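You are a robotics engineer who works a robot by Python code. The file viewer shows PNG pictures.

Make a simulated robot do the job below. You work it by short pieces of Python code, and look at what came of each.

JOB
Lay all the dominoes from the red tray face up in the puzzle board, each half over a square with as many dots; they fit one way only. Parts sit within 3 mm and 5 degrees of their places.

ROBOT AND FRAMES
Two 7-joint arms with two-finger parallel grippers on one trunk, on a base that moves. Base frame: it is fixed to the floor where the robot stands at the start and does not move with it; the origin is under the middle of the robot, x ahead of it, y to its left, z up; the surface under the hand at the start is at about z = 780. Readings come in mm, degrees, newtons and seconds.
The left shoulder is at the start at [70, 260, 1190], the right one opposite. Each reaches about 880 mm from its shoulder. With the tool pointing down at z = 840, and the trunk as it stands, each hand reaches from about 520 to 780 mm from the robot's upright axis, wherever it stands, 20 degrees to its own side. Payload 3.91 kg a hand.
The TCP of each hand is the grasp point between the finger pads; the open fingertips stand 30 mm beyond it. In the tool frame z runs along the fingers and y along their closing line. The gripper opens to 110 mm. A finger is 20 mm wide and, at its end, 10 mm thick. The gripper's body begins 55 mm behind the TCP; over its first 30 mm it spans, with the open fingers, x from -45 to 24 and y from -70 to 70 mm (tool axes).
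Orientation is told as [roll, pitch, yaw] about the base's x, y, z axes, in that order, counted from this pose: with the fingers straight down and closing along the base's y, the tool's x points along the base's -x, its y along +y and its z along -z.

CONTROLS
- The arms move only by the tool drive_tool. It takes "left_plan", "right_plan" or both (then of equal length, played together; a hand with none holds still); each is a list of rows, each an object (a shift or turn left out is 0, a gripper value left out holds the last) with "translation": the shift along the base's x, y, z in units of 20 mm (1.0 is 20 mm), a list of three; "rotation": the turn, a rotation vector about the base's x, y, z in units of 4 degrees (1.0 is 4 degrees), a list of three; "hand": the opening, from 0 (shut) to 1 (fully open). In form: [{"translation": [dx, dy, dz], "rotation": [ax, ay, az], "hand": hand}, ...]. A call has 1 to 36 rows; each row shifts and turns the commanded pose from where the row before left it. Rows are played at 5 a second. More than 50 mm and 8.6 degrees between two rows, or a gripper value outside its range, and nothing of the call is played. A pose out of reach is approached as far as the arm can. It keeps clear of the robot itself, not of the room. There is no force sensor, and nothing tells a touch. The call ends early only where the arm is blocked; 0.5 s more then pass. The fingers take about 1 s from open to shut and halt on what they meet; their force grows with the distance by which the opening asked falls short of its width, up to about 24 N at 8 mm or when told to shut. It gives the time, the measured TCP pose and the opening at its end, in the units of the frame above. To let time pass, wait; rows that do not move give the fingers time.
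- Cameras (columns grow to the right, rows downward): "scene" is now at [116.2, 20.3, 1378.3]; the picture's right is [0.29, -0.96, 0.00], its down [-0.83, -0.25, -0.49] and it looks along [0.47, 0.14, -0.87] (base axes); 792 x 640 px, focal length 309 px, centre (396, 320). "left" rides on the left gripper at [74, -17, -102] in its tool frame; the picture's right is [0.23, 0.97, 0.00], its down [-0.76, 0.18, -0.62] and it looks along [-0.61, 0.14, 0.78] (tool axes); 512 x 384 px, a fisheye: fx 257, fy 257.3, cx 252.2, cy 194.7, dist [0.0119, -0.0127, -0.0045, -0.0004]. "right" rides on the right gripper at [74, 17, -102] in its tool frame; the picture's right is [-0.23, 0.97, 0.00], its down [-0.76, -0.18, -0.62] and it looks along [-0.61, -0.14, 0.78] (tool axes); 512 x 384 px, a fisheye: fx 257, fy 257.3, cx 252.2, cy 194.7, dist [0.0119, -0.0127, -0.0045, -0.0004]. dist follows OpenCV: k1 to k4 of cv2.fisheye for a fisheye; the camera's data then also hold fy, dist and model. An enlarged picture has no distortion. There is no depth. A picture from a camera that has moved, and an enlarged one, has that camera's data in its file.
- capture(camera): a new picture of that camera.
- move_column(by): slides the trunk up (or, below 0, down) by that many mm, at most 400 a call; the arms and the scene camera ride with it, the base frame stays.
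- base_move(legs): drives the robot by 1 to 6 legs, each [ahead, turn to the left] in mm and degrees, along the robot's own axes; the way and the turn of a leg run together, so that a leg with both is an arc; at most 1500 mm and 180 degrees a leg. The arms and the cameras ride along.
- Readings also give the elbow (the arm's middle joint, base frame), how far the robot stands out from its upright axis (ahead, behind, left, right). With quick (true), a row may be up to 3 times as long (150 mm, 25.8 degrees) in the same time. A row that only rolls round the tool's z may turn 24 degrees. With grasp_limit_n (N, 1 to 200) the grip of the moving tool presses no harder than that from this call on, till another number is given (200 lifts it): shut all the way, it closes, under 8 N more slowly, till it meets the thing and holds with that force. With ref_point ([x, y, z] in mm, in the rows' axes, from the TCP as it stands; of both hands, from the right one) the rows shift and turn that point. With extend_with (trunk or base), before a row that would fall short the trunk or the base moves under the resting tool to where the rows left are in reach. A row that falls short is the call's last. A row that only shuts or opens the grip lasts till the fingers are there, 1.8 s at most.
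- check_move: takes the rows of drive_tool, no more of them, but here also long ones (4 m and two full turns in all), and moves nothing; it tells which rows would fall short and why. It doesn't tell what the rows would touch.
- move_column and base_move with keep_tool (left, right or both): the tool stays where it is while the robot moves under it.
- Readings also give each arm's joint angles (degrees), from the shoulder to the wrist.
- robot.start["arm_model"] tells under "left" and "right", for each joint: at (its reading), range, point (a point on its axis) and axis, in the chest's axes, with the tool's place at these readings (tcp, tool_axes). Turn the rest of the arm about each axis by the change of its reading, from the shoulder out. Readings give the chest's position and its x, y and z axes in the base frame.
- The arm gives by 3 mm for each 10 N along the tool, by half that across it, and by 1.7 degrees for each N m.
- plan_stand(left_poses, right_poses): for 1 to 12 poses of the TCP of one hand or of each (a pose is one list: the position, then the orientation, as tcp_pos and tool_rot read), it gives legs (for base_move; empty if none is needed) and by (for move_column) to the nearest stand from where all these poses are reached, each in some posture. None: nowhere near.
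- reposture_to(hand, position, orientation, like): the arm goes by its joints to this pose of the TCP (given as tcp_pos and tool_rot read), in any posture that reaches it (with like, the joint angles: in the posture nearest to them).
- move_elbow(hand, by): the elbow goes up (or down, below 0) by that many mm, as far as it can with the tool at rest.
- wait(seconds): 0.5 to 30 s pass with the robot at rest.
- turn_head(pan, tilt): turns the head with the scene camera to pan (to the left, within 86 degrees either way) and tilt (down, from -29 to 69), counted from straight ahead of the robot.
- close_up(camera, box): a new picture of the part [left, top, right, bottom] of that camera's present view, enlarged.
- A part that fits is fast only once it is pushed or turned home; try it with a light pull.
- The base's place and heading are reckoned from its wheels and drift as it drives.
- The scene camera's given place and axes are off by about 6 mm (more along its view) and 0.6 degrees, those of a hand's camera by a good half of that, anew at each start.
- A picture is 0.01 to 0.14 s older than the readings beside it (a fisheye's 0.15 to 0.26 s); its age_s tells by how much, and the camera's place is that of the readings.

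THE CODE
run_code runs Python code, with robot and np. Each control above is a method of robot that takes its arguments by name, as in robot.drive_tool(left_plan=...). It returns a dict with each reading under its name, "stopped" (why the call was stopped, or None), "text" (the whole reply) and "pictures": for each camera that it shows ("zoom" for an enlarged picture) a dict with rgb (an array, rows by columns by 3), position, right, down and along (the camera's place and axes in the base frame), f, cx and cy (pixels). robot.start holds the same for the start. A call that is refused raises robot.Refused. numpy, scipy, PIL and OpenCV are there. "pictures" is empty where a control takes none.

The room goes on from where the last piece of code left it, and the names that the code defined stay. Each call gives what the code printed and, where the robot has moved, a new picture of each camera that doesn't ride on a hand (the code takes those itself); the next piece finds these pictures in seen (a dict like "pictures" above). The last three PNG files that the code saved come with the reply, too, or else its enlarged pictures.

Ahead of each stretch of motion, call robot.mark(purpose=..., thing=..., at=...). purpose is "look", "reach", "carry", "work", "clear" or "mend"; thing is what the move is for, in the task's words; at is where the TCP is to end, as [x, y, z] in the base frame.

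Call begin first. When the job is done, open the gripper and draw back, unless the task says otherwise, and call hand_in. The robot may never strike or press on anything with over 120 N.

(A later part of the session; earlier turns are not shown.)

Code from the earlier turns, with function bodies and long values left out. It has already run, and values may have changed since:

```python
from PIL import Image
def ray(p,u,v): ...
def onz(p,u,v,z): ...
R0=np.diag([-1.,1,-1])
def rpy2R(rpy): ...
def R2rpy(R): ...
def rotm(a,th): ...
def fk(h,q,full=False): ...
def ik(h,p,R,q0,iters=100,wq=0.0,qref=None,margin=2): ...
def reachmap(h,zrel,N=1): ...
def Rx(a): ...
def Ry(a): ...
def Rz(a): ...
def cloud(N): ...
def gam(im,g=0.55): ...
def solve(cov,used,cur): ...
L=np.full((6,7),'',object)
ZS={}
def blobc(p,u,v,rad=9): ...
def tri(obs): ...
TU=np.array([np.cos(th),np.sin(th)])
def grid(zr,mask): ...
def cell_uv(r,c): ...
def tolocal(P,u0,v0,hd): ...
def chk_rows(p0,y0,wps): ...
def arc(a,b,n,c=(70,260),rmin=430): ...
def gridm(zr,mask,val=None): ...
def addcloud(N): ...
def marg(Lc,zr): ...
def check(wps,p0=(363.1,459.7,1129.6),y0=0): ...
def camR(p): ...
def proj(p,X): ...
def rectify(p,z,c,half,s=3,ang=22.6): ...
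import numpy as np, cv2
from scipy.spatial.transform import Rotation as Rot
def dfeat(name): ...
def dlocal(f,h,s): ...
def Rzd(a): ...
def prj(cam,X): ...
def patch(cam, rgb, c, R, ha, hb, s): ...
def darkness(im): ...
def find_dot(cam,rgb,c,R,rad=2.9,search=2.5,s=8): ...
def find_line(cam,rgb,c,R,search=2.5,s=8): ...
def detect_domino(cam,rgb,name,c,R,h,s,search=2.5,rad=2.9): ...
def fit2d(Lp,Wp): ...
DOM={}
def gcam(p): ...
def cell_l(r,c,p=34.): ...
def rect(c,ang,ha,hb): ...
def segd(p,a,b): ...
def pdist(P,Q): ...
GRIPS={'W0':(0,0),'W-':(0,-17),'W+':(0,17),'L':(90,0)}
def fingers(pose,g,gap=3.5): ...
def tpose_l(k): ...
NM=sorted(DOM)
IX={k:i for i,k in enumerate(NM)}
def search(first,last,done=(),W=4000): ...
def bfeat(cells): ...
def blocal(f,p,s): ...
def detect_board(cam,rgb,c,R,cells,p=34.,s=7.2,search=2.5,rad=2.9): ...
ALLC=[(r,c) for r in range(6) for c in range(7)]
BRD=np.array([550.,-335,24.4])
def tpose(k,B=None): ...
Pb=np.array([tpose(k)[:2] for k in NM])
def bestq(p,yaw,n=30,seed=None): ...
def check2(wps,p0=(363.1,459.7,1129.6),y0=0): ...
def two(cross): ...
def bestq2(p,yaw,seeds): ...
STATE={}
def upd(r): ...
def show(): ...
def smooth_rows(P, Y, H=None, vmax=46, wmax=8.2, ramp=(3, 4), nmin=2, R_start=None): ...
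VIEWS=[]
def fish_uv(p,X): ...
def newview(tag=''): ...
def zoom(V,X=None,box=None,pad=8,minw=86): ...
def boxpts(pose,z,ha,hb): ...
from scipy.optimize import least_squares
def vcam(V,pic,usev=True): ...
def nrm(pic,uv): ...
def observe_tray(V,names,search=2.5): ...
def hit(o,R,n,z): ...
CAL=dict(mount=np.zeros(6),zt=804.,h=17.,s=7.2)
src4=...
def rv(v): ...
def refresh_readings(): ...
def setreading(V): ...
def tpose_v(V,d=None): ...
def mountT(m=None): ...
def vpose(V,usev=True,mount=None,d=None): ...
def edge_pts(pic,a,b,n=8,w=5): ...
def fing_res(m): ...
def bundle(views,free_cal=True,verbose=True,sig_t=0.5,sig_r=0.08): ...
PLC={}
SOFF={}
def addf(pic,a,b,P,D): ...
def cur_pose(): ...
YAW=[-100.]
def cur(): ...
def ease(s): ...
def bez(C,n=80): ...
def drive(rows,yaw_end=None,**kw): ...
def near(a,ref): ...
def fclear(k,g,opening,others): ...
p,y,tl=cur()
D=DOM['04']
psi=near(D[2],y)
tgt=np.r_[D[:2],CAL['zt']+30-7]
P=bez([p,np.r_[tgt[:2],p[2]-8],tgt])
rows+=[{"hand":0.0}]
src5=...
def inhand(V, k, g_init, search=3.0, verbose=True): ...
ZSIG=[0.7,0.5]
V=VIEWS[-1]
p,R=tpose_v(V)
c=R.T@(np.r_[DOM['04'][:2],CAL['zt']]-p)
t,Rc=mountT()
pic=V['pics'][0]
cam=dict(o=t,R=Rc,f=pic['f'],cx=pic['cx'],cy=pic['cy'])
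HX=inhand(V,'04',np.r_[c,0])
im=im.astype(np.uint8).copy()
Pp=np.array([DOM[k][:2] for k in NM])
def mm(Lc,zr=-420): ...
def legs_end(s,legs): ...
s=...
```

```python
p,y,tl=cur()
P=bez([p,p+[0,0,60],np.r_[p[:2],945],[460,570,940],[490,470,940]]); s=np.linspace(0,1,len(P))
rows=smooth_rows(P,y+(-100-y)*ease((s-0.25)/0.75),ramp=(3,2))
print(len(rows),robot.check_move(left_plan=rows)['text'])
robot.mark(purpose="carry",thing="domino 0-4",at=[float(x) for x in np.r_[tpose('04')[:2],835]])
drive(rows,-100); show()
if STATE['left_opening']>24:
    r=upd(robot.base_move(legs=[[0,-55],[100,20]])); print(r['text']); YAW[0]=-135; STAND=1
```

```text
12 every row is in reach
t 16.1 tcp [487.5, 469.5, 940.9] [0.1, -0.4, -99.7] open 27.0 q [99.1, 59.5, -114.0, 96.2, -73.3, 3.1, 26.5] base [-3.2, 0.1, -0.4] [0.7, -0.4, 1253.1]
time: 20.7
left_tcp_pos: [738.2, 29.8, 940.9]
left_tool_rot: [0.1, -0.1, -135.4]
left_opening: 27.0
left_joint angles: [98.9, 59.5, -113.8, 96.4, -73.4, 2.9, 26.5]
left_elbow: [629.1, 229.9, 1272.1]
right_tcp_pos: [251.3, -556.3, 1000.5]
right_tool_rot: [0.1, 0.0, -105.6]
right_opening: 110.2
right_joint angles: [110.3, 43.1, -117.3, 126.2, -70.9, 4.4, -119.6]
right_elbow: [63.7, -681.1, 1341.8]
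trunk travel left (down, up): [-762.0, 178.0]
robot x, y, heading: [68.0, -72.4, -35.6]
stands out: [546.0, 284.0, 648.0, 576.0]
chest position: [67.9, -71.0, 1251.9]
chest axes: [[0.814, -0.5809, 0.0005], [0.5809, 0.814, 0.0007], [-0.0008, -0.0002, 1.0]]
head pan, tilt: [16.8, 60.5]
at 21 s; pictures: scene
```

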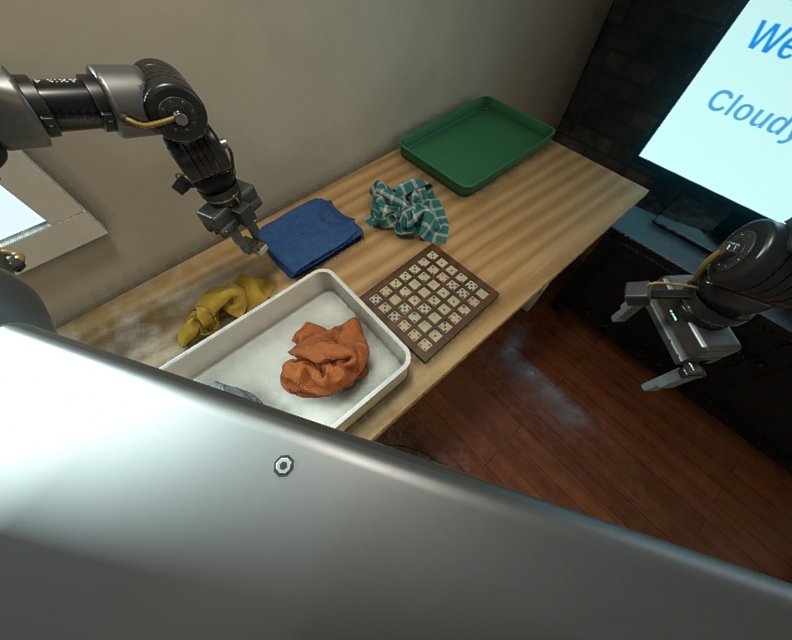

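```python
r=robot.close_up(camera="scene",box=[352,240,504,366]); ZS['b2']=r["pictures"]["zoom"]
im=rectify(ZS['b2'],800,BRD,(130,145),3,ang=BRD[2]); Image.fromarray(im).save('a.png')
r=robot.close_up(camera="scene",box=[225,222,285,272]); ZS['h1']=r["pictures"]["zoom"]; Image.fromarray(gam(ZS['h1']['rgb'],0.7)).save('b.png')
V=newview('A0'); zoom(V,boxpts(BRD,793,110,125)); Image.fromarray(np.hstack([cv2.resize(V['full']['rgb'],(683,512)),V['pics'][0]['rgb']])).save('c.png')
for z in (797,801,805):
    o,info=detect_board(gcam(ZS['b2']),ZS['b2']['rgb'],np.r_[BRD[:2],z],Rzd(BRD[2]),ALLC,search=5)
    if len(o)>3:
        c,t,e=fit2d([blocal(x[0],34,7.2) for x in o],[x[2] for x in o]); print(z,len(o),c,t,np.median(e),e.max(),np.mean(info))
```

```text
797 18 [ 546.90336349 -334.79987754] 24.466312568228883 0.2949390581037705 0.6919663659089165 3.0519543
801 75 [ 553.07864257 -336.8221936 ] 24.2598472203028 1.1708978230466964 9.33701067311942 3.0391822
805 75 [ 551.83317258 -335.93027678] 24.45295801346343 0.8230196686179743 1.2367393587912163 3.0247617
at 21 s; pictures: a.png, b.png, c.png
```

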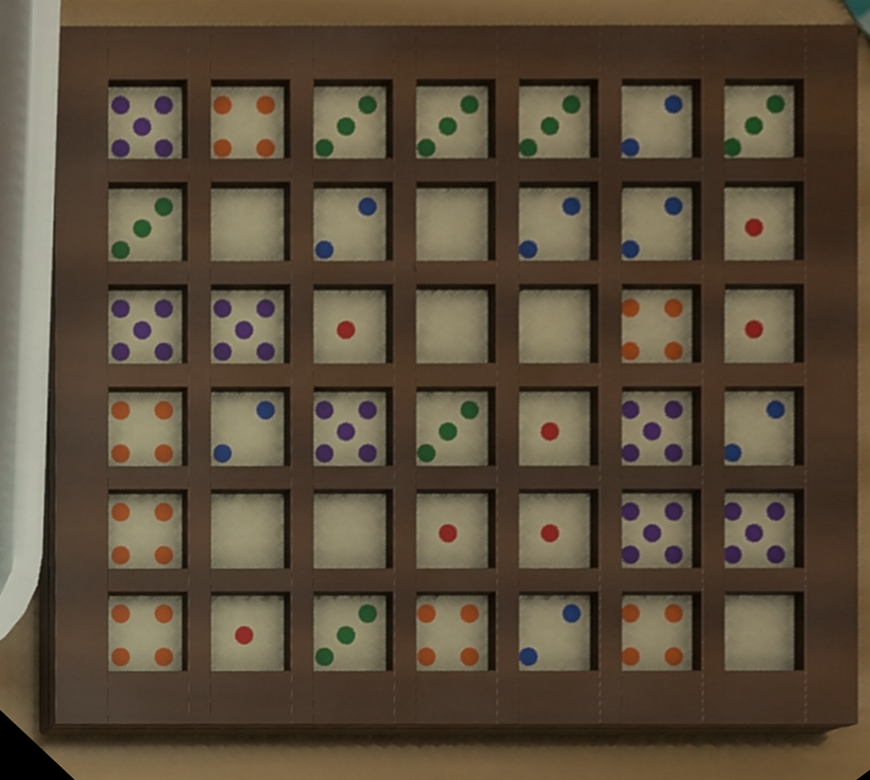

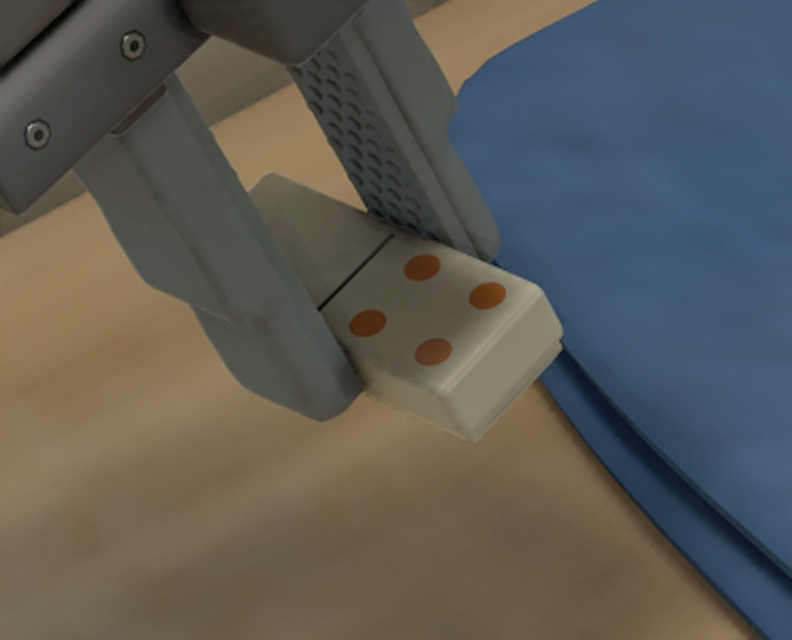

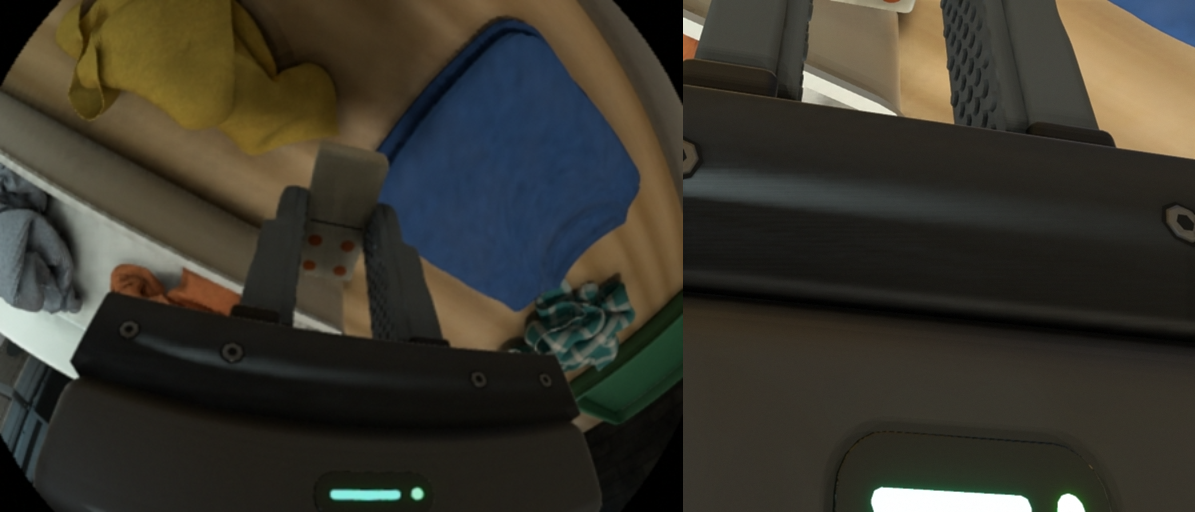

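```python
BRD[:]=[553.5,-337,24.4]; CAL['zb']=790.
V=VIEWS[-1]; V['pics']=[]; zoom(V,box=[200,90,300,225]); HX=inhand(V,'04',HX[:4])
def tool_for(pose,ztop,hx,yref):
    psi=near(pose[2]-hx[3],yref); R=rpy2R([0,0,psi]); return np.r_[pose[:2],ztop]-R@hx[:3],psi
p,y,tl=cur(); tgt,psi=tool_for(tpose('04'),850,HX,y+60); print(tgt,psi)
P=bez([p,[660,-200,945],np.r_[tgt[:2],940],tgt]); s=np.linspace(0,1,len(P))
rows=smooth_rows(P,y+(psi-y)*ease(s*1.2),ramp=(2,4))
print(len(rows),robot.check_move(left_plan=rows)['text'])
drive(rows,psi); show()
V=newview('hov04')
for b in ([200,90,300,225],[90,20,230,160],[190,0,330,110],[290,40,430,180],[60,130,200,250],[310,150,440,260]): zoom(V,box=b)
def observe_board(V,search=2.5,cells=None):
    V['obs']=[o for o in V['obs'] if o[0]!='B']; best={}
    cells=[c for c in ALLC if L[c] not in PLC] if cells is None else cells
    for pic in V['pics']:
        cam=vcam(V,pic); cs=[c for c in cells if np.abs(prj(cam,np.r_[BRD[:2],CAL['zb']]+Rzd(BRD[2])@cell_l(*c))[0]-256).max()<330]
        o,info=detect_board(cam,pic['rgb'],np.r_[BRD[:2],CAL['zb']],Rzd(BRD[2]),cs,p=CAL['pitch'],s=CAL['sb'],search=search)
        for f,uv,X in o:
            if f not in best or pic['f']>best[f][0]: best[f]=(pic['f'],nrm(pic,uv))
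    for f,(ff,n) in best.items(): V['obs'].append(('B','',f,n/np.linalg.norm(n)))
observe_board(V,search=4); o,R=vpose(V); ob=V['obs']; print(len(ob))
Image.fromarray(cv2.resize(V['full']['rgb'],(1024,768))).save('a.png')
c,t,e=fit2d([blocal(x[2],34,7.2) for x in ob],hit(o,R,[x[3] for x in ob],790)); print(c,t,e.round(1))
```

```text
inhand 04 3 / 6 [-0.000e+00 -1.000e-02  2.188e+01  2.000e-02 -4.000e-02 -3.000e-02] sd [0.24 0.06 0.36 0.29 0.36 0.43] res 0.2
[ 590.05871998 -376.41398365  871.87991617] -65.61552416537072
15 every row is in reach
t 24.2 tcp [590.8, -375.6, 871.2] [0.0, -0.1, -65.8] open 27.0 q [86.1, -2.2, -112.8, 56.1, -68.7, 9.0, 120.5] base [68.0, -72.4, -35.6] [68.0, -71.1, 1252.5]
8
[ 551.05558683 -335.45681296] 25.31438168503059 [0.5 1.2 0.9 1.1 1.2 1.2 1.  1.6]
at 24 s; pictures: scene, a.png
```

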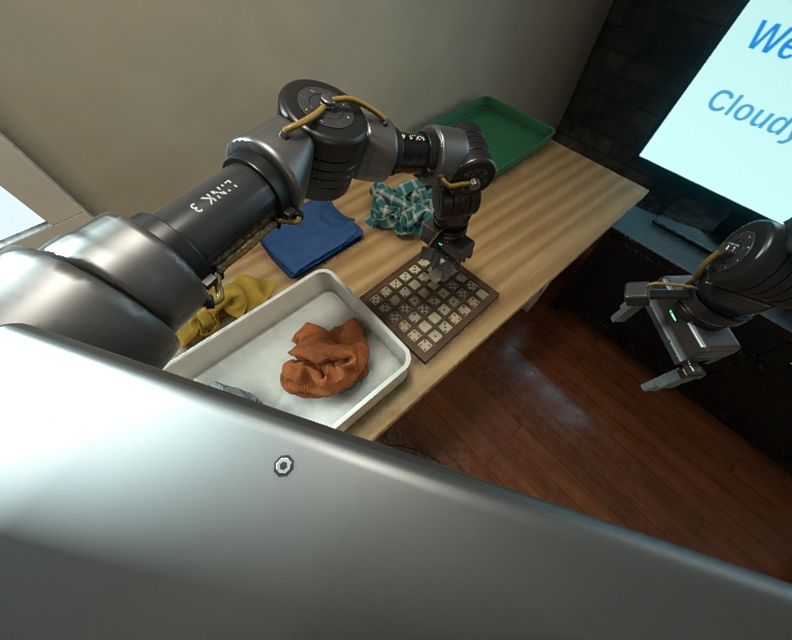

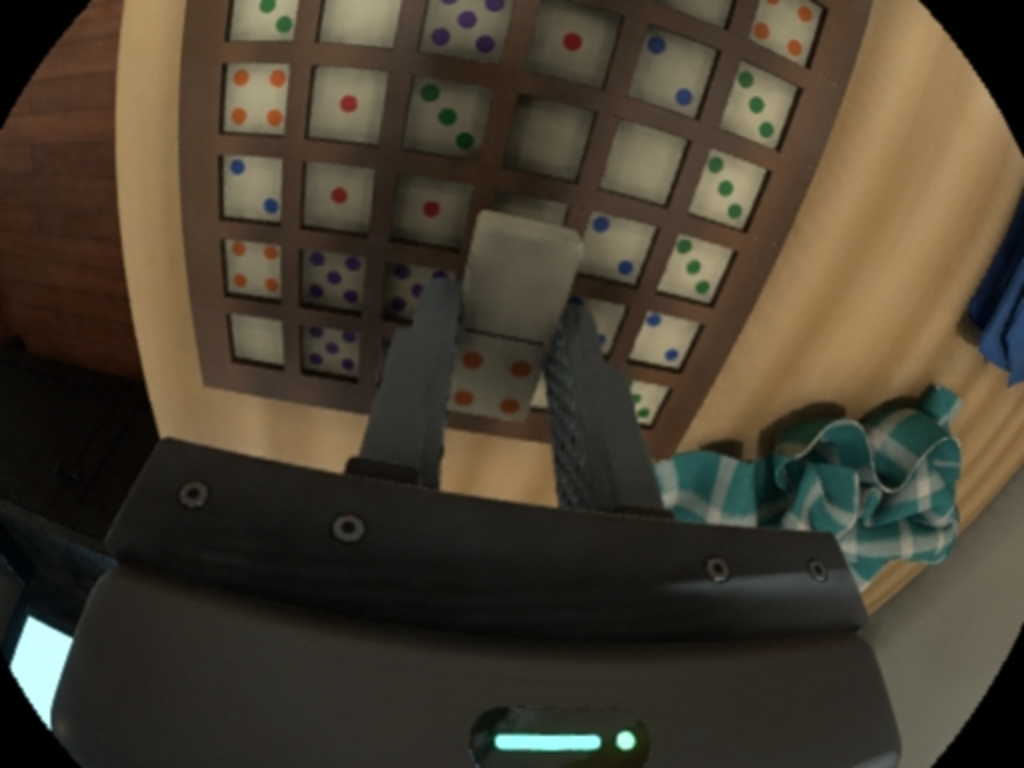

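```python
src6=r'''
def find_dot(cam,rgb,c,R,rad=3.05,search=2.5,s=8,why=None):
    rad=3.05
    def no(m):
        if why is not None: why.append(m)
    im,ins,A,B=patch(cam,rgb,c,R,rad+search+1.4,rad+search+1.4,s)
    if ins.mean()<0.6: return no('out')
    if not ins.all(): im[~ins]=np.median(im[ins],0)
    lg=np.log(cv2.GaussianBlur(im,(0,0),1.0)+6)
    sat=lg.max(2)-lg.min(2); dk=-lg.min(2)+0.5*sat
    n=A.shape[0]//2; r=int((rad+1.3)*s); rr=np.hypot(A,B)[n-r:n+r+1,n-r:n+r+1]
    k1=(rr<rad*0.85); k2=(rr>rad+0.4)&(rr<rad+1.2); ker=k1/k1.sum()-k2/k2.sum()
    sc=cv2.filter2D(dk.astype(np.float32),-1,ker.astype(np.float32)); sc[np.hypot(A,B)>search]=-9
    i,j=np.unravel_index(sc.argmax(),sc.shape)
    if sc[i,j]<0.15: return no('weak')
    a,b=A[i,j],B[i,j]
    if not ins[np.hypot(A-a,B-b)<rad+0.8].all(): return no('edge')
    th=np.linspace(0,2*np.pi,48,endpoint=False); rs=np.arange(rad-1.1,rad+1.11,0.05); sm=cv2.GaussianBlur(im,(0,0),0.8)
    for it in range(2):
        ii=(A[0,0]-(a+np.outer(np.cos(th),rs)))*s; jj=(B[0,0]-(b+np.outer(np.sin(th),rs)))*s
        pr=cv2.remap(sm,jj.astype(np.float32),ii.astype(np.float32),cv2.INTER_LINEAR,borderMode=cv2.BORDER_REPLICATE)
        cin=pr[:,:7].mean(1); co=pr[:,-7:].mean(1); dc=co-cin; mag=np.linalg.norm(dc,axis=1); md=np.median(dc,0); md/=np.linalg.norm(md)+1e-9
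        al=np.einsum('ijk,ik->ij',pr-cin[:,None],dc)/(mag[:,None]**2+1e-9)
        re=rs[0]+np.clip(1-(al-0.2)/0.6,0,1).sum(1)*0.05-0.025
        ok=(dc@md>0.85*mag)&(mag>0.5*np.median(mag))&(mag>8)
        if ok.sum()<30: return no('rim')
        M=np.c_[np.ones(48),np.cos(th),np.sin(th)]
        for k in range(3):
            x=np.linalg.lstsq(M[ok],re[ok],rcond=None)[0]; e=re-M@x; ok2=ok&(np.abs(e)<max(0.1,2.5*np.median(np.abs(e[ok]))*1.48))
            if ok2.sum()<30: return no('fit')
            ok=ok2
        a+=x[1]; b+=x[2]
    ci=np.median(cin,0); cO=np.median(co,0)
    if np.abs(ci/ci.sum()-cO/cO.sum()).max()<0.035: return no('colour')
    if abs(x[0]/rad-1)>0.15 or e[ok].std()>0.13: return no('shape %.2f %.2f'%(x[0],e[ok].std()))
    return c+a*R[:,0]+b*R[:,1],x[0]
'''
open('vis6.py','w').write(src6); exec(src6)
V=VIEWS[-1]
for zb in (790,793,796,799):
    CAL['zb']=zb; observe_board(V,search=5); o,R=vpose(V); ob=V['obs']
    c,t,e=fit2d([blocal(x[2],34,7.2) for x in ob],hit(o,R,[x[3] for x in ob],zb)); print(zb,len(ob),c,t,np.median(e),e.max())
inhand(V,'04',HX[:4]); inhand(VIEWS[-2],'04',HX[:4])
```

```text
790 17 [ 551.62590004 -335.58891293] 25.12928348676049 1.2913199930597392 8.668137671802638
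793 21 [ 553.28221939 -334.91557468] 23.533252771668263 4.220574474759759 6.540826856287385
796 27 [ 555.81495539 -334.67129613] 22.87489123196547 2.60177338992107 6.058939701032724
799 27 [ 554.35581268 -336.3775739 ] 23.427313201000793 3.8022813482330036 6.086780888796284
inhand 04 6 / 6 [ 2.000e-02 -1.000e-02  2.189e+01  1.700e-01  1.200e-01 -1.300e-01] sd [0.2  0.06 0.31 0.14 0.28 0.26] res 0.4
inhand 04 6 / 6 [-2.000e-02 -0.000e+00  2.189e+01  1.700e-01  1.400e-01 -1.200e-01] sd [0.2  0.06 0.31 0.14 0.28 0.26] res 0.3
at 24 s; pictures: none, as the robot has not moved
```

```python
def mosaic(V,z,c,ang,ha,hb,s=4):
    out=None
    for pic in sorted(V['pics'],key=lambda p:p['f']):
        im,ins,A,B=patch(vcam(V,pic),pic['rgb'],np.r_[c[:2],z],Rzd(ang),ha,hb,s)
        if out is None: out=np.zeros_like(im)
        out[ins]=im[ins]
    return np.ascontiguousarray(out.astype(np.uint8))
ims=[]
for zb in (790,780):
    im=gam(mosaic(V,zb,BRD,BRD[2],115,130,3),0.7)
    for f in bfeat(ALLC):
        l=blocal(f,34,7.2); cv2.circle(im,(int((130-l[1])*3),int((115-l[0])*3)),2,(255,255,0),-1)
    ims.append(im)
Image.fromarray(np.hstack(ims)).save('a.png')
```

```text
at 24 s; pictures: a.png
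```

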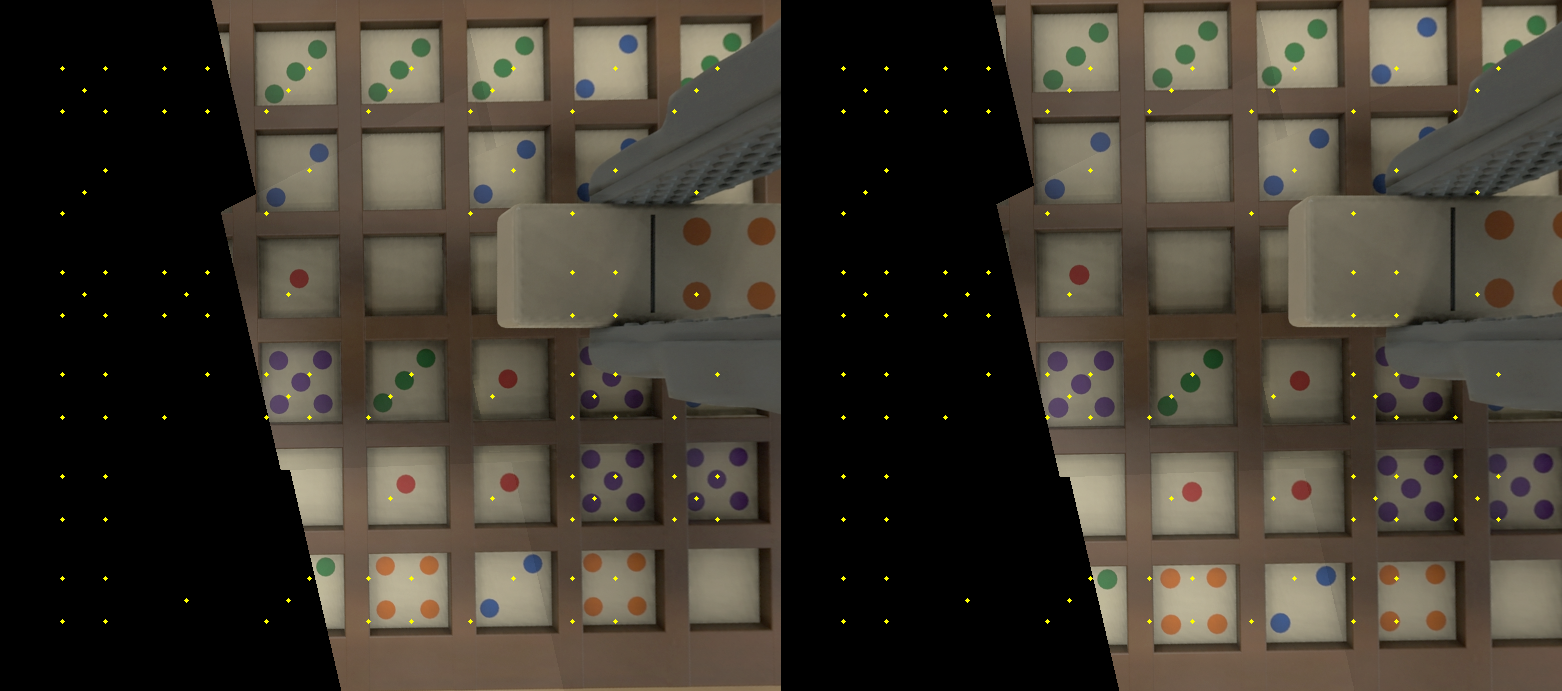

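```python
ob=[((2,2),(299,279)),((3,4),(508,379)),((4,3),(406,484)),((4,4),(509,482)),((0,2),(296,72)),((0,4),(503,68))]
Wp=[np.r_[BRD[:2],0]+Rzd(BRD[2])@[115-j/3,130-i/3,0] for c,(i,j) in ob]
c,t,e=fit2d([cell_l(*c) for c,_ in ob],Wp); print(c,t,e); BRD[:]=np.r_[c,t]; CAL['zb']=790
VIEWS=[v for v in VIEWS if v['tag']!='A0']
for it in range(2):
    observe_board(V); bundle(VIEWS)
o,R=vpose(V); ob=V['obs']; c,t,e=fit2d([blocal(x[2],CAL['pitch'],CAL['sb']) for x in ob],hit(o,R,[x[3] for x in ob],CAL['zb'])); print(len(ob),np.median(e),e.max())
im=gam(mosaic(V,CAL['zb'],np.r_[BRD[:2],0]+Rzd(BRD[2])@[0,0,0],BRD[2],110,60,6),0.7)
for f in bfeat(ALLC):
    l=blocal(f,CAL['pitch'],CAL['sb']); cv2.circle(im,(int((60-l[1])*6),int((110-l[0])*6)),2,(255,255,0),-1)
Image.fromarray(im).save('a.png')
```

```text
[ 560.46757698 -338.85838836] 25.315734419634477 [0.63752762 0.67349982 0.91889713 0.8437729  1.12088145 1.30643992]
BA it 11 rms 0.24 mount [ 1.14 -1.55  4.36 -0.33 -0.15 -0.14] sd [0.26 0.3  0.43 0.04 0.04 0.14]
 zt,h,s [802.867  16.946   7.176] [0.532 0.022 0.011] B [ 560.05 -338.22   25.3   792.72   34.      7.19  813.  ] fing [0.2, -0.2, 0.25, 0.18, -0.01, -0.4] {0: array([3.13, 2.66, 2.55])}
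   start 138 [-0.4   0.23 -0.42 -0.    0.03  0.07]
   up 108 [ 0.05 -0.37  0.67  0.03 -0.07  0.02]
   hover0 77 [-0.31 -0.7  -0.72 -0.04  0.01  0.02]
   pre04 20 [ 0.17  0.24  0.81 -0.03  0.02 -0.05]
   grip04 26 [ 0.49  0.59 -0.34  0.05 -0.02 -0.02]
   hov04 52 [ 0.    0.   -0.    0.05  0.04  0.  ]
BA it 11 rms 0.24 mount [ 1.14 -1.55  4.36 -0.33 -0.15 -0.14] sd [0.26 0.3  0.43 0.04 0.04 0.14]
 zt,h,s [802.867  16.946   7.176] [0.532 0.022 0.011] B [ 560.05 -338.22   25.3   792.72   34.      7.19  813.  ] fing [0.2, -0.2, 0.25, 0.18, -0.01, -0.4] {0: array([3.2 , 2.71, 2.58])}
   start 138 [-0.4   0.23 -0.42 -0.    0.03  0.07]
   up 108 [ 0.05 -0.37  0.67  0.03 -0.07  0.02]
   hover0 77 [-0.31 -0.7  -0.72 -0.04  0.01  0.02]
   pre04 20 [ 0.17  0.24  0.81 -0.03  0.02 -0.05]
   grip04 26 [ 0.49  0.59 -0.34  0.05 -0.02 -0.02]
   hov04 51 [ 0.    0.   -0.    0.05  0.04  0.  ]
51 0.014937003200069273 0.07927984442798489
at 24 s; pictures: a.png
```

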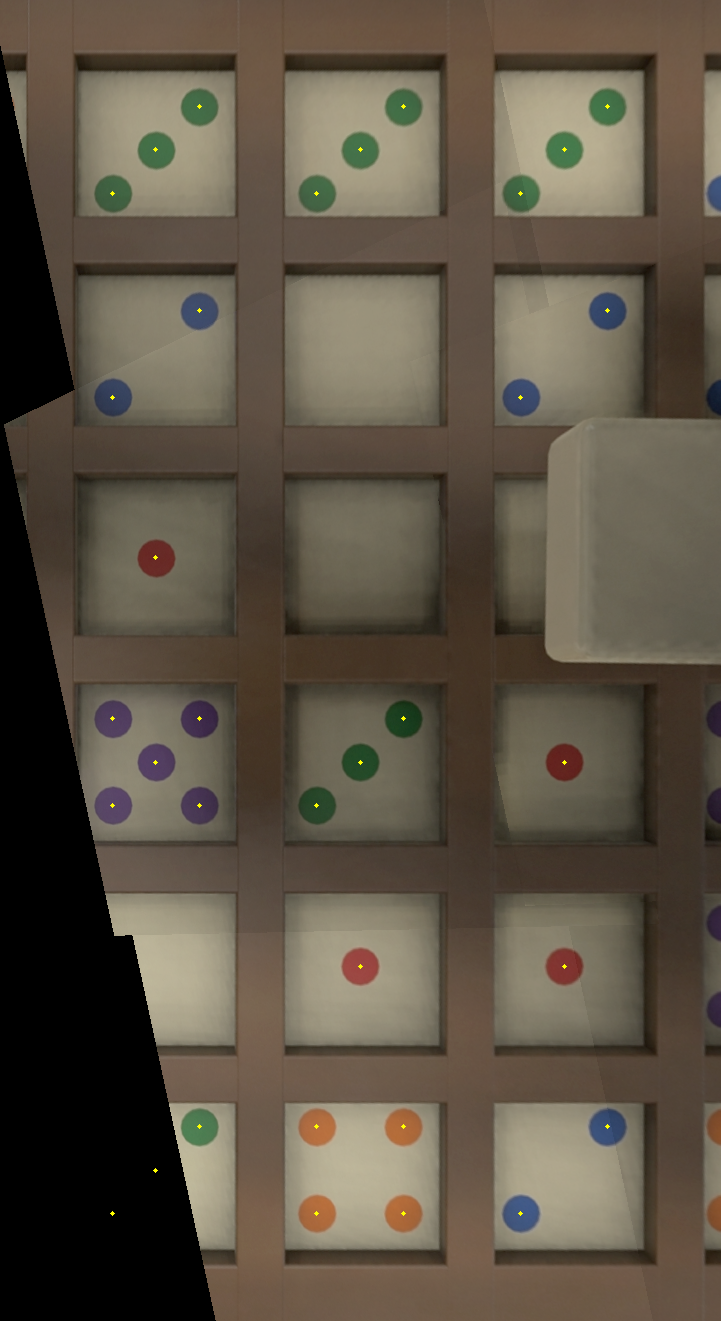

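```python
so=SOFF[0]; Ri=Rzd(-so[2])[:2,:2]
for k in NM:
    if k!='01' or True:
        if any(o[0]=='T' and o[1]==k for v in VIEWS for o in v['obs']): DOM[k]=np.r_[Ri@(DOM[k][:2]-so[:2]),DOM[k][2]-so[2]]
SOFF[0]=np.zeros(3); print(DOM['04'],DOM['45'])
src4=src4.replace("R_.append(x[idx['S',st]]/[20,20,2])","R_.append((x[idx['S',st]]-x0[idx['S',st]])/SPRI)").replace("method='2-point',abs_step=1e-4","method='3-point',abs_step=1e-3")
exec(src4); SPRI=np.array([.01,.01,.001])
ims=[]
for vi,k in ((2,'24'),(2,'15'),(2,'25'),(2,'35'),(4,'15'),(2,'14')):
    Vv=VIEWS[vi]; o,R=vpose(Vv); Rd=Rzd(DOM[k][2]); c=np.r_[DOM[k][:2],CAL['zt']]; lo=Rd.T@(o-c); sg=np.sign(lo[1])
    Rp=np.c_[[0,0,1],Rd[:,0]*sg,np.cross([0,0,1],Rd[:,0]*sg)]; cc=c+Rd[:,1]*sg*13.7-[0,0,12]
    best=None
    for pic in Vv['pics']:
        im,ins,A,B=patch(vcam(Vv,pic),pic['rgb'],cc,Rp,16,36,10)
        sc=ins.mean()*pic['f']
        if ins.mean()>0.8 and (best is None or sc>best[0]): best=(sc,im)
    print(k,lo.round(),best is not None)
    if best is None: continue
    im=np.ascontiguousarray(gam(best[1],0.6))
    for d in (0,5,10,15,20,25): cv2.line(im,(0,40+d*10),(25,40+d*10),(0,255,0)); cv2.line(im,(695,40+d*10),(720,40+d*10),(0,255,0))
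    cv2.putText(im,k,(30,25),0,0.8,(255,255,0),2); ims.append(im)
if len(ims)%2: ims.append(ims[0]*0)
Image.fromarray(np.vstack([np.hstack(ims[i:i+2]) for i in range(0,len(ims),2)])).save('a.png')
```

```text
[ 409.51832765  676.87138814 -157.34906359] [460.93857096 630.94460304 -36.25214932]
24 [  17. -285.  239.] True
15 [ 44. 191. 239.] True
25 [-204.  169.  239.] True
35 [-227. -177.  239.] True
15 [ 95. 147. 120.] True
14 [227. 139. 239.] True
at 24 s; pictures: a.png
```

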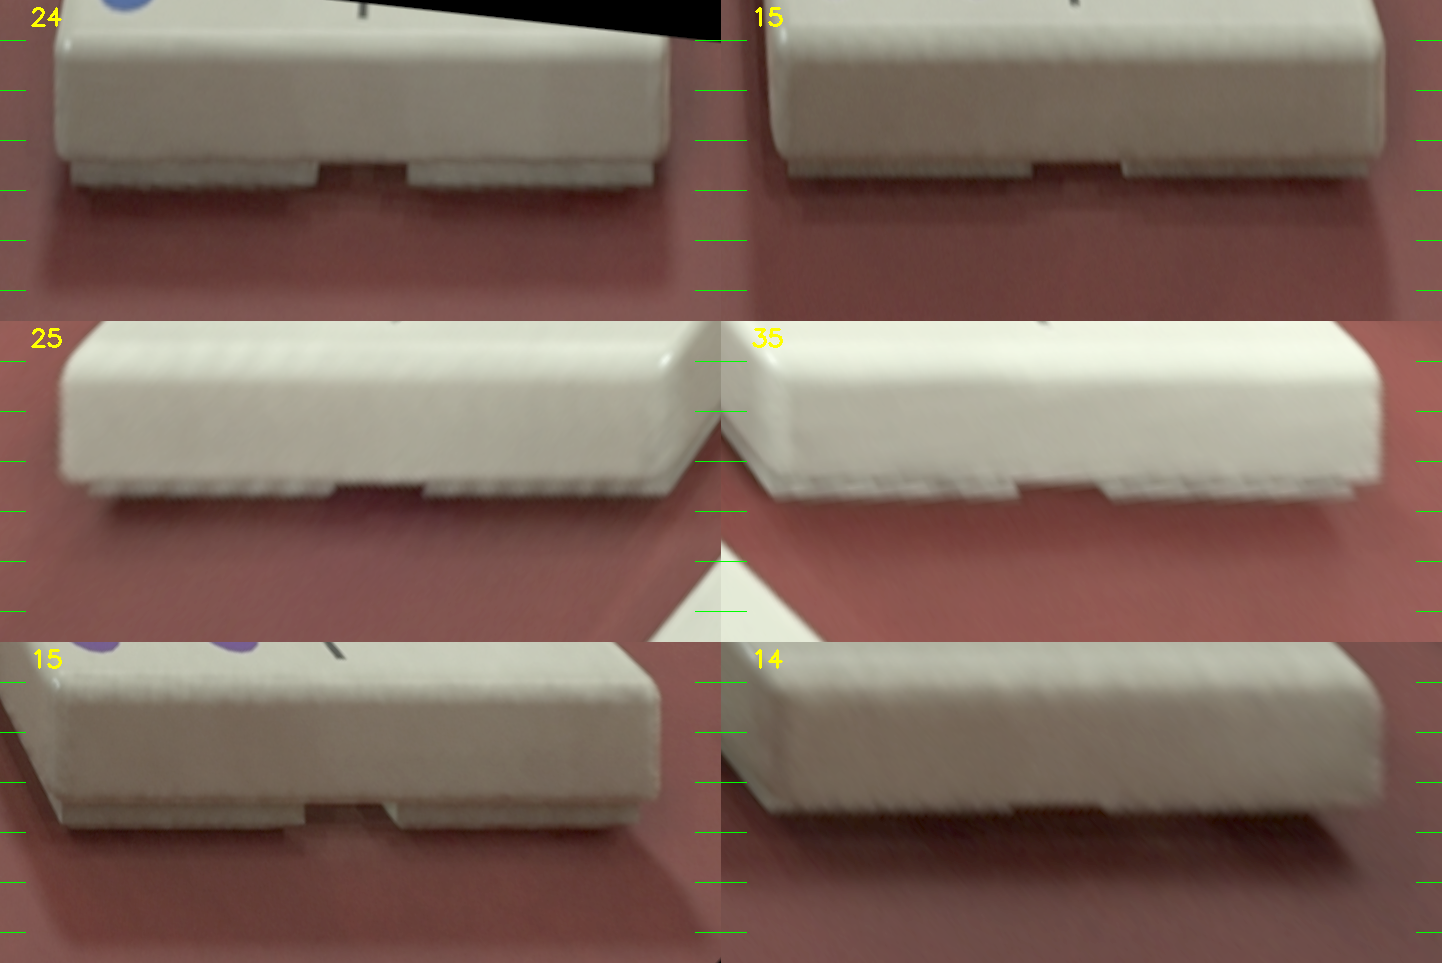

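```python
src7=r'''
def model_pts(ob):
    X=[]
    for kind,k,f,n in ob:
        if kind=='T': X.append(np.r_[DOM[k][:2],CAL['zt']]+Rzd(DOM[k][2])@dlocal(f,CAL['h'],CAL['s']))
        elif kind=='B': X.append(np.r_[BRD[:2],CAL['zb']]+Rzd(BRD[2])@blocal(f,CAL['pitch'],CAL['sb']))
        else: X.append(np.r_[BRD[:2],CAL['zp']]+Rzd(BRD[2])@(np.r_[PLC[k][:2],0]+Rzd(PLC[k][2])@dlocal(f,CAL['h'],CAL['s'])))
    return np.array(X)
def locate(V,verbose=True):
    ob=V['obs']
    if len(ob)<3: print('locate: too few',len(ob)); return False
    X=model_pts(ob); N=np.array([o[3] for o in ob])
    def fun(d):
        o,R=vpose(V,d=d); c=(X-o)@R; c/=np.linalg.norm(c,axis=1)[:,None]
        return np.r_[((c-N)/0.0005).ravel(),d[:3]/1.5,d[3:]/0.15]
    sol=least_squares(fun,V.get('d',np.zeros(6)),loss='soft_l1'); V['d']=sol.x
    sd=np.sqrt(np.diag(np.linalg.inv(sol.jac.T@sol.jac)))
    if verbose: print('locate',V['tag'],len(ob),'d',sol.x.round(2),'sd',sd[:3].max().round(2),'res',np.abs(sol.fun[:-6]).max().round(1))
    return True
def held_world(V,hx):
    p,R=tpose_v(V); Rd=R@R0@Rzd(hx[3])@rv([hx[4],hx[5],0]); c=p+R@hx[:3]
    return c,Rd
def held_err(V,k,hx):
    c,Rd=held_world(V,hx); T=tpose(k); Rt_=Rzd(T[2]); foot=c-Rd[:,2]*16; e=Rt_.T@(foot-np.r_[T[:2],0]); E=Rot.from_matrix(Rt_.T@Rd).as_euler('xyz',degrees=True)
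    if abs(E[2])>90: E[2]-=180*np.sign(E[2])
    print('held: along %.2f across %.2f yaw %.2f | top z %.2f roll %.2f pitch %.2f'%(e[0],e[1],E[2],c[2],E[0],E[1]))
    return np.r_[T[:2]-foot[:2],c[2]],-E[2],e
BOXES=([200,90,300,225],[90,20,230,160],[190,0,330,110],[290,40,430,180],[60,130,200,250],[310,150,440,260])
def line_rows(d,dy=0,prof=(0.4,0.4,0.2),hand=None):
    rows=[{"translation":[float(x*w/20) for x in d],"rotation":[0,0,float(dy*w/4)]} for w in prof]
    if hand is not None:
        for r in rows: r['hand']=hand/110
    return rows
'''
open('vis7.py','w').write(src7); exec(src7)
CAL['zp']=810.3
V=VIEWS[-1]; HX=inhand(V,'04',HX[:4]); locate(V); d,dy,e=held_err(V,'04',HX)
p,y,tl=cur(); tgt=p+[d[0],d[1],819-d[2]]
P=bez([p,np.r_[tgt[:2],p[2]-10],tgt]); s=np.linspace(0,1,len(P))
rows=smooth_rows(P,y+dy*s,vmax=15,ramp=(1,2))
drive(rows,y+dy); show()
V=newview('low04')
for b in BOXES: zoom(V,box=b)
observe_board(V); locate(V); HX=inhand(V,'04',HX[:4]); held_err(V,'04',HX)
Image.fromarray(cv2.resize(V['full']['rgb'],(1024,768))).save('a.png')
```

```text
inhand 04 6 / 6 [ 1.000e-02 -0.000e+00  2.189e+01  1.600e-01  1.200e-01 -1.100e-01] sd [0.2  0.06 0.31 0.14 0.28 0.26] res 0.4
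locate hov04 51 d [ 0.01 -0.   -0.    0.05  0.05 -0.  ] sd 0.06 res 0.6
held: along -4.42 across -4.93 yaw -0.91 | top z 848.93 roll 0.06 pitch -0.19
t 25.4 tcp [596.8, -376.5, 841.5] [-0.1, 0.0, -64.6] open 27.0 q [82.8, -4.5, -114.8, 49.0, -66.7, 10.0, 117.9] base [68.0, -72.4, -35.6] [68.0, -71.2, 1252.5]
locate low04 34 d [ 0.51 -1.28  3.65  0.03 -0.02 -0.04] sd 0.05 res 0.3
inhand 04 6 / 6 [ 2.000e-02 -1.000e-02  2.188e+01  1.600e-01  1.200e-01 -1.000e-01] sd [0.2  0.06 0.31 0.13 0.28 0.26] res 0.4
held: along 0.86 across -0.45 yaw 0.15 | top z 823.21 roll -0.01 pitch -0.12
at 25 s; pictures: scene, a.png
```

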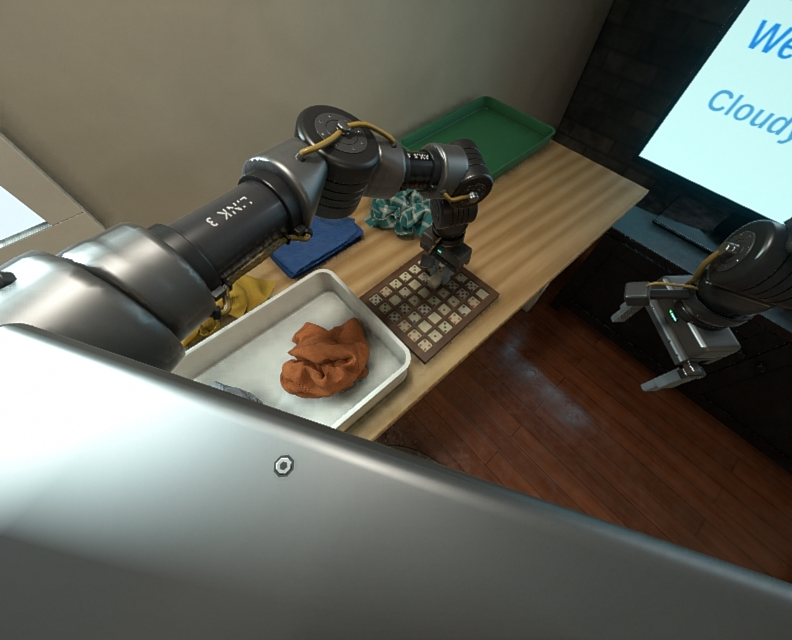

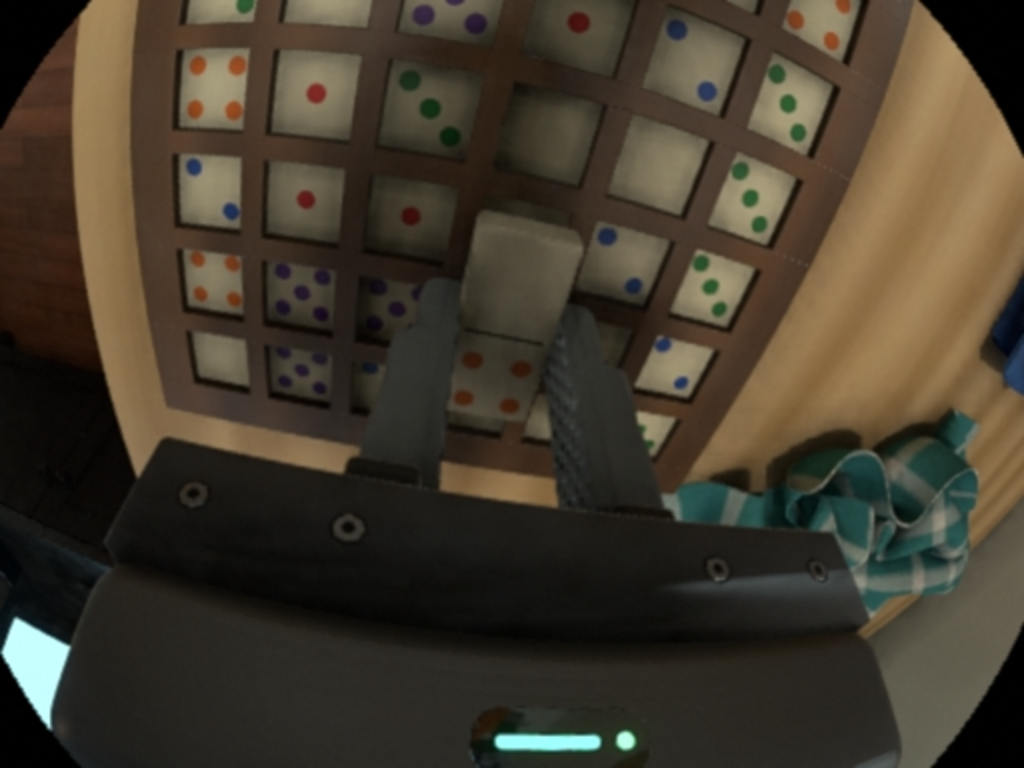

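```python
print([p['age_s'] for p in V['pics']],V['full']['age_s'])
V=newview('low04b'); show(); print(V['full']['age_s'])
for b in BOXES: zoom(V,box=b)
observe_board(V); locate(V); HX=inhand(V,'04',HX[:4]); held_err(V,'04',HX)
for v in VIEWS:
    p,R=fk('left',v['q']); print(v['tag'],v['tcp'],v['pr'].round(1),v['d'].round(2),p.round(1),R2rpy(R).round(2),v['rot'])
```

```text
[0.206, 0.206, 0.206, 0.206, 0.206, 0.206] 0.206
t 25.4 tcp [596.8, -376.5, 841.5] [-0.1, 0.0, -64.6] open 27.0 q [82.8, -4.5, -114.8, 49.0, -66.7, 10.0, 117.9] base [68.0, -72.4, -35.6] [68.0, -71.2, 1252.5]
0.206
locate low04b 33 d [ 0.5  -1.28  3.65  0.03 -0.02 -0.04] sd 0.06 res 0.3
inhand 04 6 / 6 [ 1.000e-02 -1.000e-02  2.191e+01  1.700e-01  1.200e-01 -1.100e-01] sd [0.2  0.06 0.31 0.14 0.28 0.26] res 0.4
held: along 0.88 across -0.44 yaw 0.16 | top z 823.19 roll -0.01 pitch -0.13
start [ 363.1  459.7 1129.6] [ 363.1  459.  1129.7] [-0.4   0.23 -0.42 -0.    0.03  0.07] [361.7 458.  -60.3] [0.05 0.04 0.01] [-0.1 -0.1  0. ]
up [ 362.1  459.3 1188.3] [ 362.5  459.8 1188.4] [ 0.05 -0.37  0.67  0.03 -0.07  0.02] [361.4 457.9 -60.9] [0.04 0.03 0.05] [-0.2 -0.1  0. ]
hover0 [411.7 659.8 945.3] [411.9 660.1 945.1] [-0.31 -0.7  -0.72 -0.04  0.01  0.02] [ 410.4  660.2 -304.3] [-1.800e-01 -3.000e-02 -9.994e+01] [ -0.2  -0.1 -99.8]
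pre04 [409.6 676.1 847.9] [409.4 675.5 847.2] [ 0.17  0.24  0.81 -0.03  0.02 -0.05] [ 407.6  676.  -400.3] [-8.0000e-02  3.0000e-02 -1.5758e+02] [ 0.000e+00  1.000e-01 -1.575e+02]
grip04 [408.2 677.2 825.1] [408.9 676.4 825. ] [ 0.49  0.59 -0.34  0.05 -0.02 -0.02] [ 407.9  677.2 -423.5] [-7.0000e-02  6.0000e-02 -1.5762e+02] [   0.     0.  -157.5]
hov04 [ 590.8 -375.6  871.2] [ 590.8 -375.1  870.8] [ 0.01 -0.   -0.    0.05  0.05 -0.  ] [ 600.3   55.2 -381.9] [ 3.00e-02 -1.30e-01 -3.03e+01] [  0.   -0.1 -65.8]
low04 [ 596.8 -376.5  841.5] [ 596.7 -376.7  841.4] [ 0.51 -1.28  3.65  0.03 -0.02 -0.04] [ 606.1   55.6 -411.1] [-3.000e-02  2.000e-02 -2.923e+01] [ -0.1   0.  -64.6]
low04b [ 596.8 -376.5  841.5] [ 596.7 -376.7  841.4] [ 0.5  -1.28  3.65  0.03 -0.02 -0.04] [ 606.1   55.6 -411.1] [-3.000e-02  2.000e-02 -2.923e+01] [ -0.1   0.  -64.6]
at 25 s; pictures: 200_zoom.png, 201_zoom.png, 202_zoom.png
```

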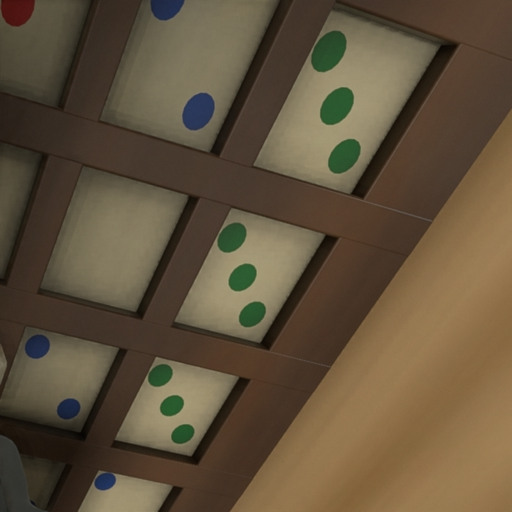

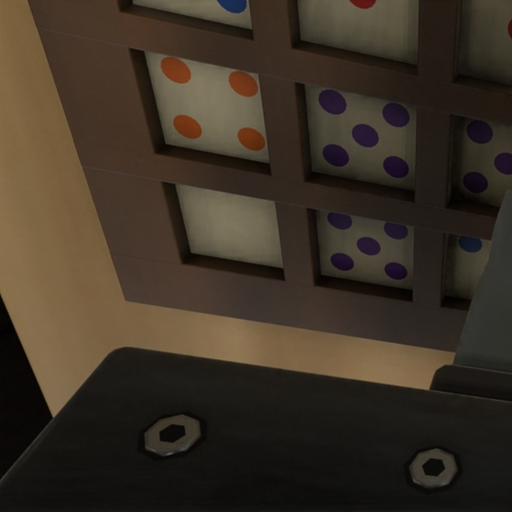

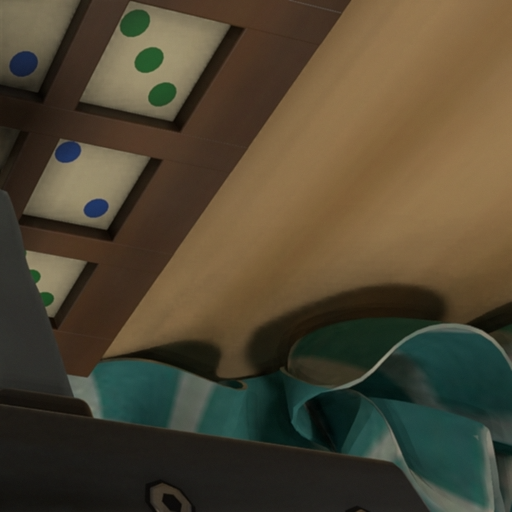

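```python
upd(robot.wait(seconds=0.5))
V=newview('low04c'); show(); print(V['full']['age_s'])
for b in BOXES: zoom(V,box=b)
observe_board(V,search=3.5); locate(V); HX=inhand(V,'04',HX[:4]); held_err(V,'04',HX)
Image.fromarray(V['full']['rgb']).save('a.png')
```

```text
t 25.9 tcp [596.9, -376.5, 841.7] [-0.1, 0.0, -64.7] open 27.0 q [82.8, -4.4, -114.8, 49.0, -66.7, 10.0, 117.9] base [68.0, -72.4, -35.6] [68.0, -71.1, 1252.5]
0.218
locate low04c 47 d [-0.18 -1.13  0.75  0.01 -0.04 -0.  ] sd 0.04 res 0.4
inhand 04 6 / 6 [ 0.   -0.   21.91  0.16  0.13 -0.12] sd [0.2  0.06 0.31 0.14 0.28 0.26] res 0.4
held: along 0.50 across -0.92 yaw 0.13 | top z 820.49 roll 0.01 pitch -0.18
at 26 s; pictures: scene, a.png
```

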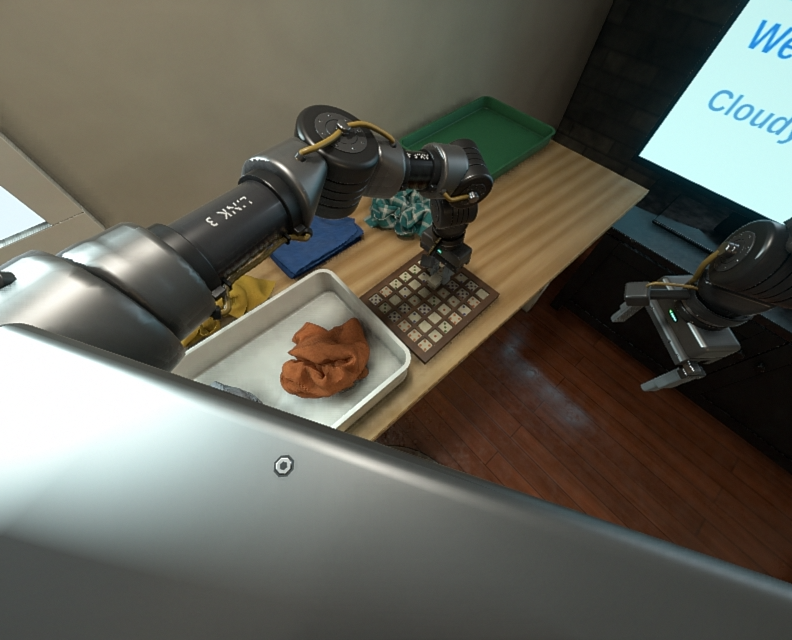

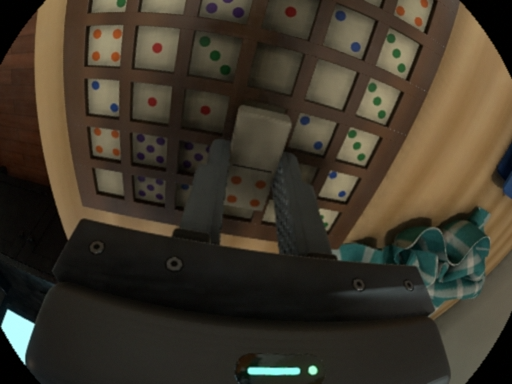

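```python
VIEWS=[v for v in VIEWS if v['tag'] not in('low04','low04b')]
d,dy,e=held_err(V,'04',HX); p,y,tl=cur(); dz=810.3-d[2]
rows=line_rows([d[0],d[1],dz*0.25],dy,prof=(1,))+line_rows([0,0,dz*0.75],prof=(0.4,0.4,0.2))+[{}]
try: drive(rows,y+dy)
except robot.Refused as ex: print(ex); rows[-1]={"translation":[0,0,0]}; drive(rows,y+dy)
show()
V=newview('set04')
for b in BOXES: zoom(V,box=b)
observe_board(V); locate(V); HX2=inhand(V,'04',HX[:4]); held_err(V,'04',HX2)
Image.fromarray(gam(np.hstack([cv2.resize(V['full']['rgb'],(683,512)),V['pics'][0]['rgb']]),0.7)).save('a.png')
```

```text
held: along 0.50 across -0.92 yaw 0.13 | top z 820.49 roll 0.01 pitch -0.18
t 27.0 tcp [596.5, -377.5, 832.2] [-0.1, 0.1, -64.7] open 27.0 q [81.8, -5.0, -115.4, 47.2, -66.0, 10.3, 116.9] base [67.9, -72.4, -35.6] [67.9, -71.0, 1252.5]
locate set04 44 d [ 0.42 -0.32  1.65 -0.07 -0.02 -0.02] sd 0.04 res 0.3
inhand 04 6 / 6 [ 0.    0.   21.91  0.15  0.12 -0.12] sd [0.2  0.06 0.31 0.14 0.28 0.26] res 0.4
held: along 0.43 across 0.20 yaw 0.09 | top z 812.60 roll -0.02 pitch -0.16
at 27 s; pictures: scene, a.png
```

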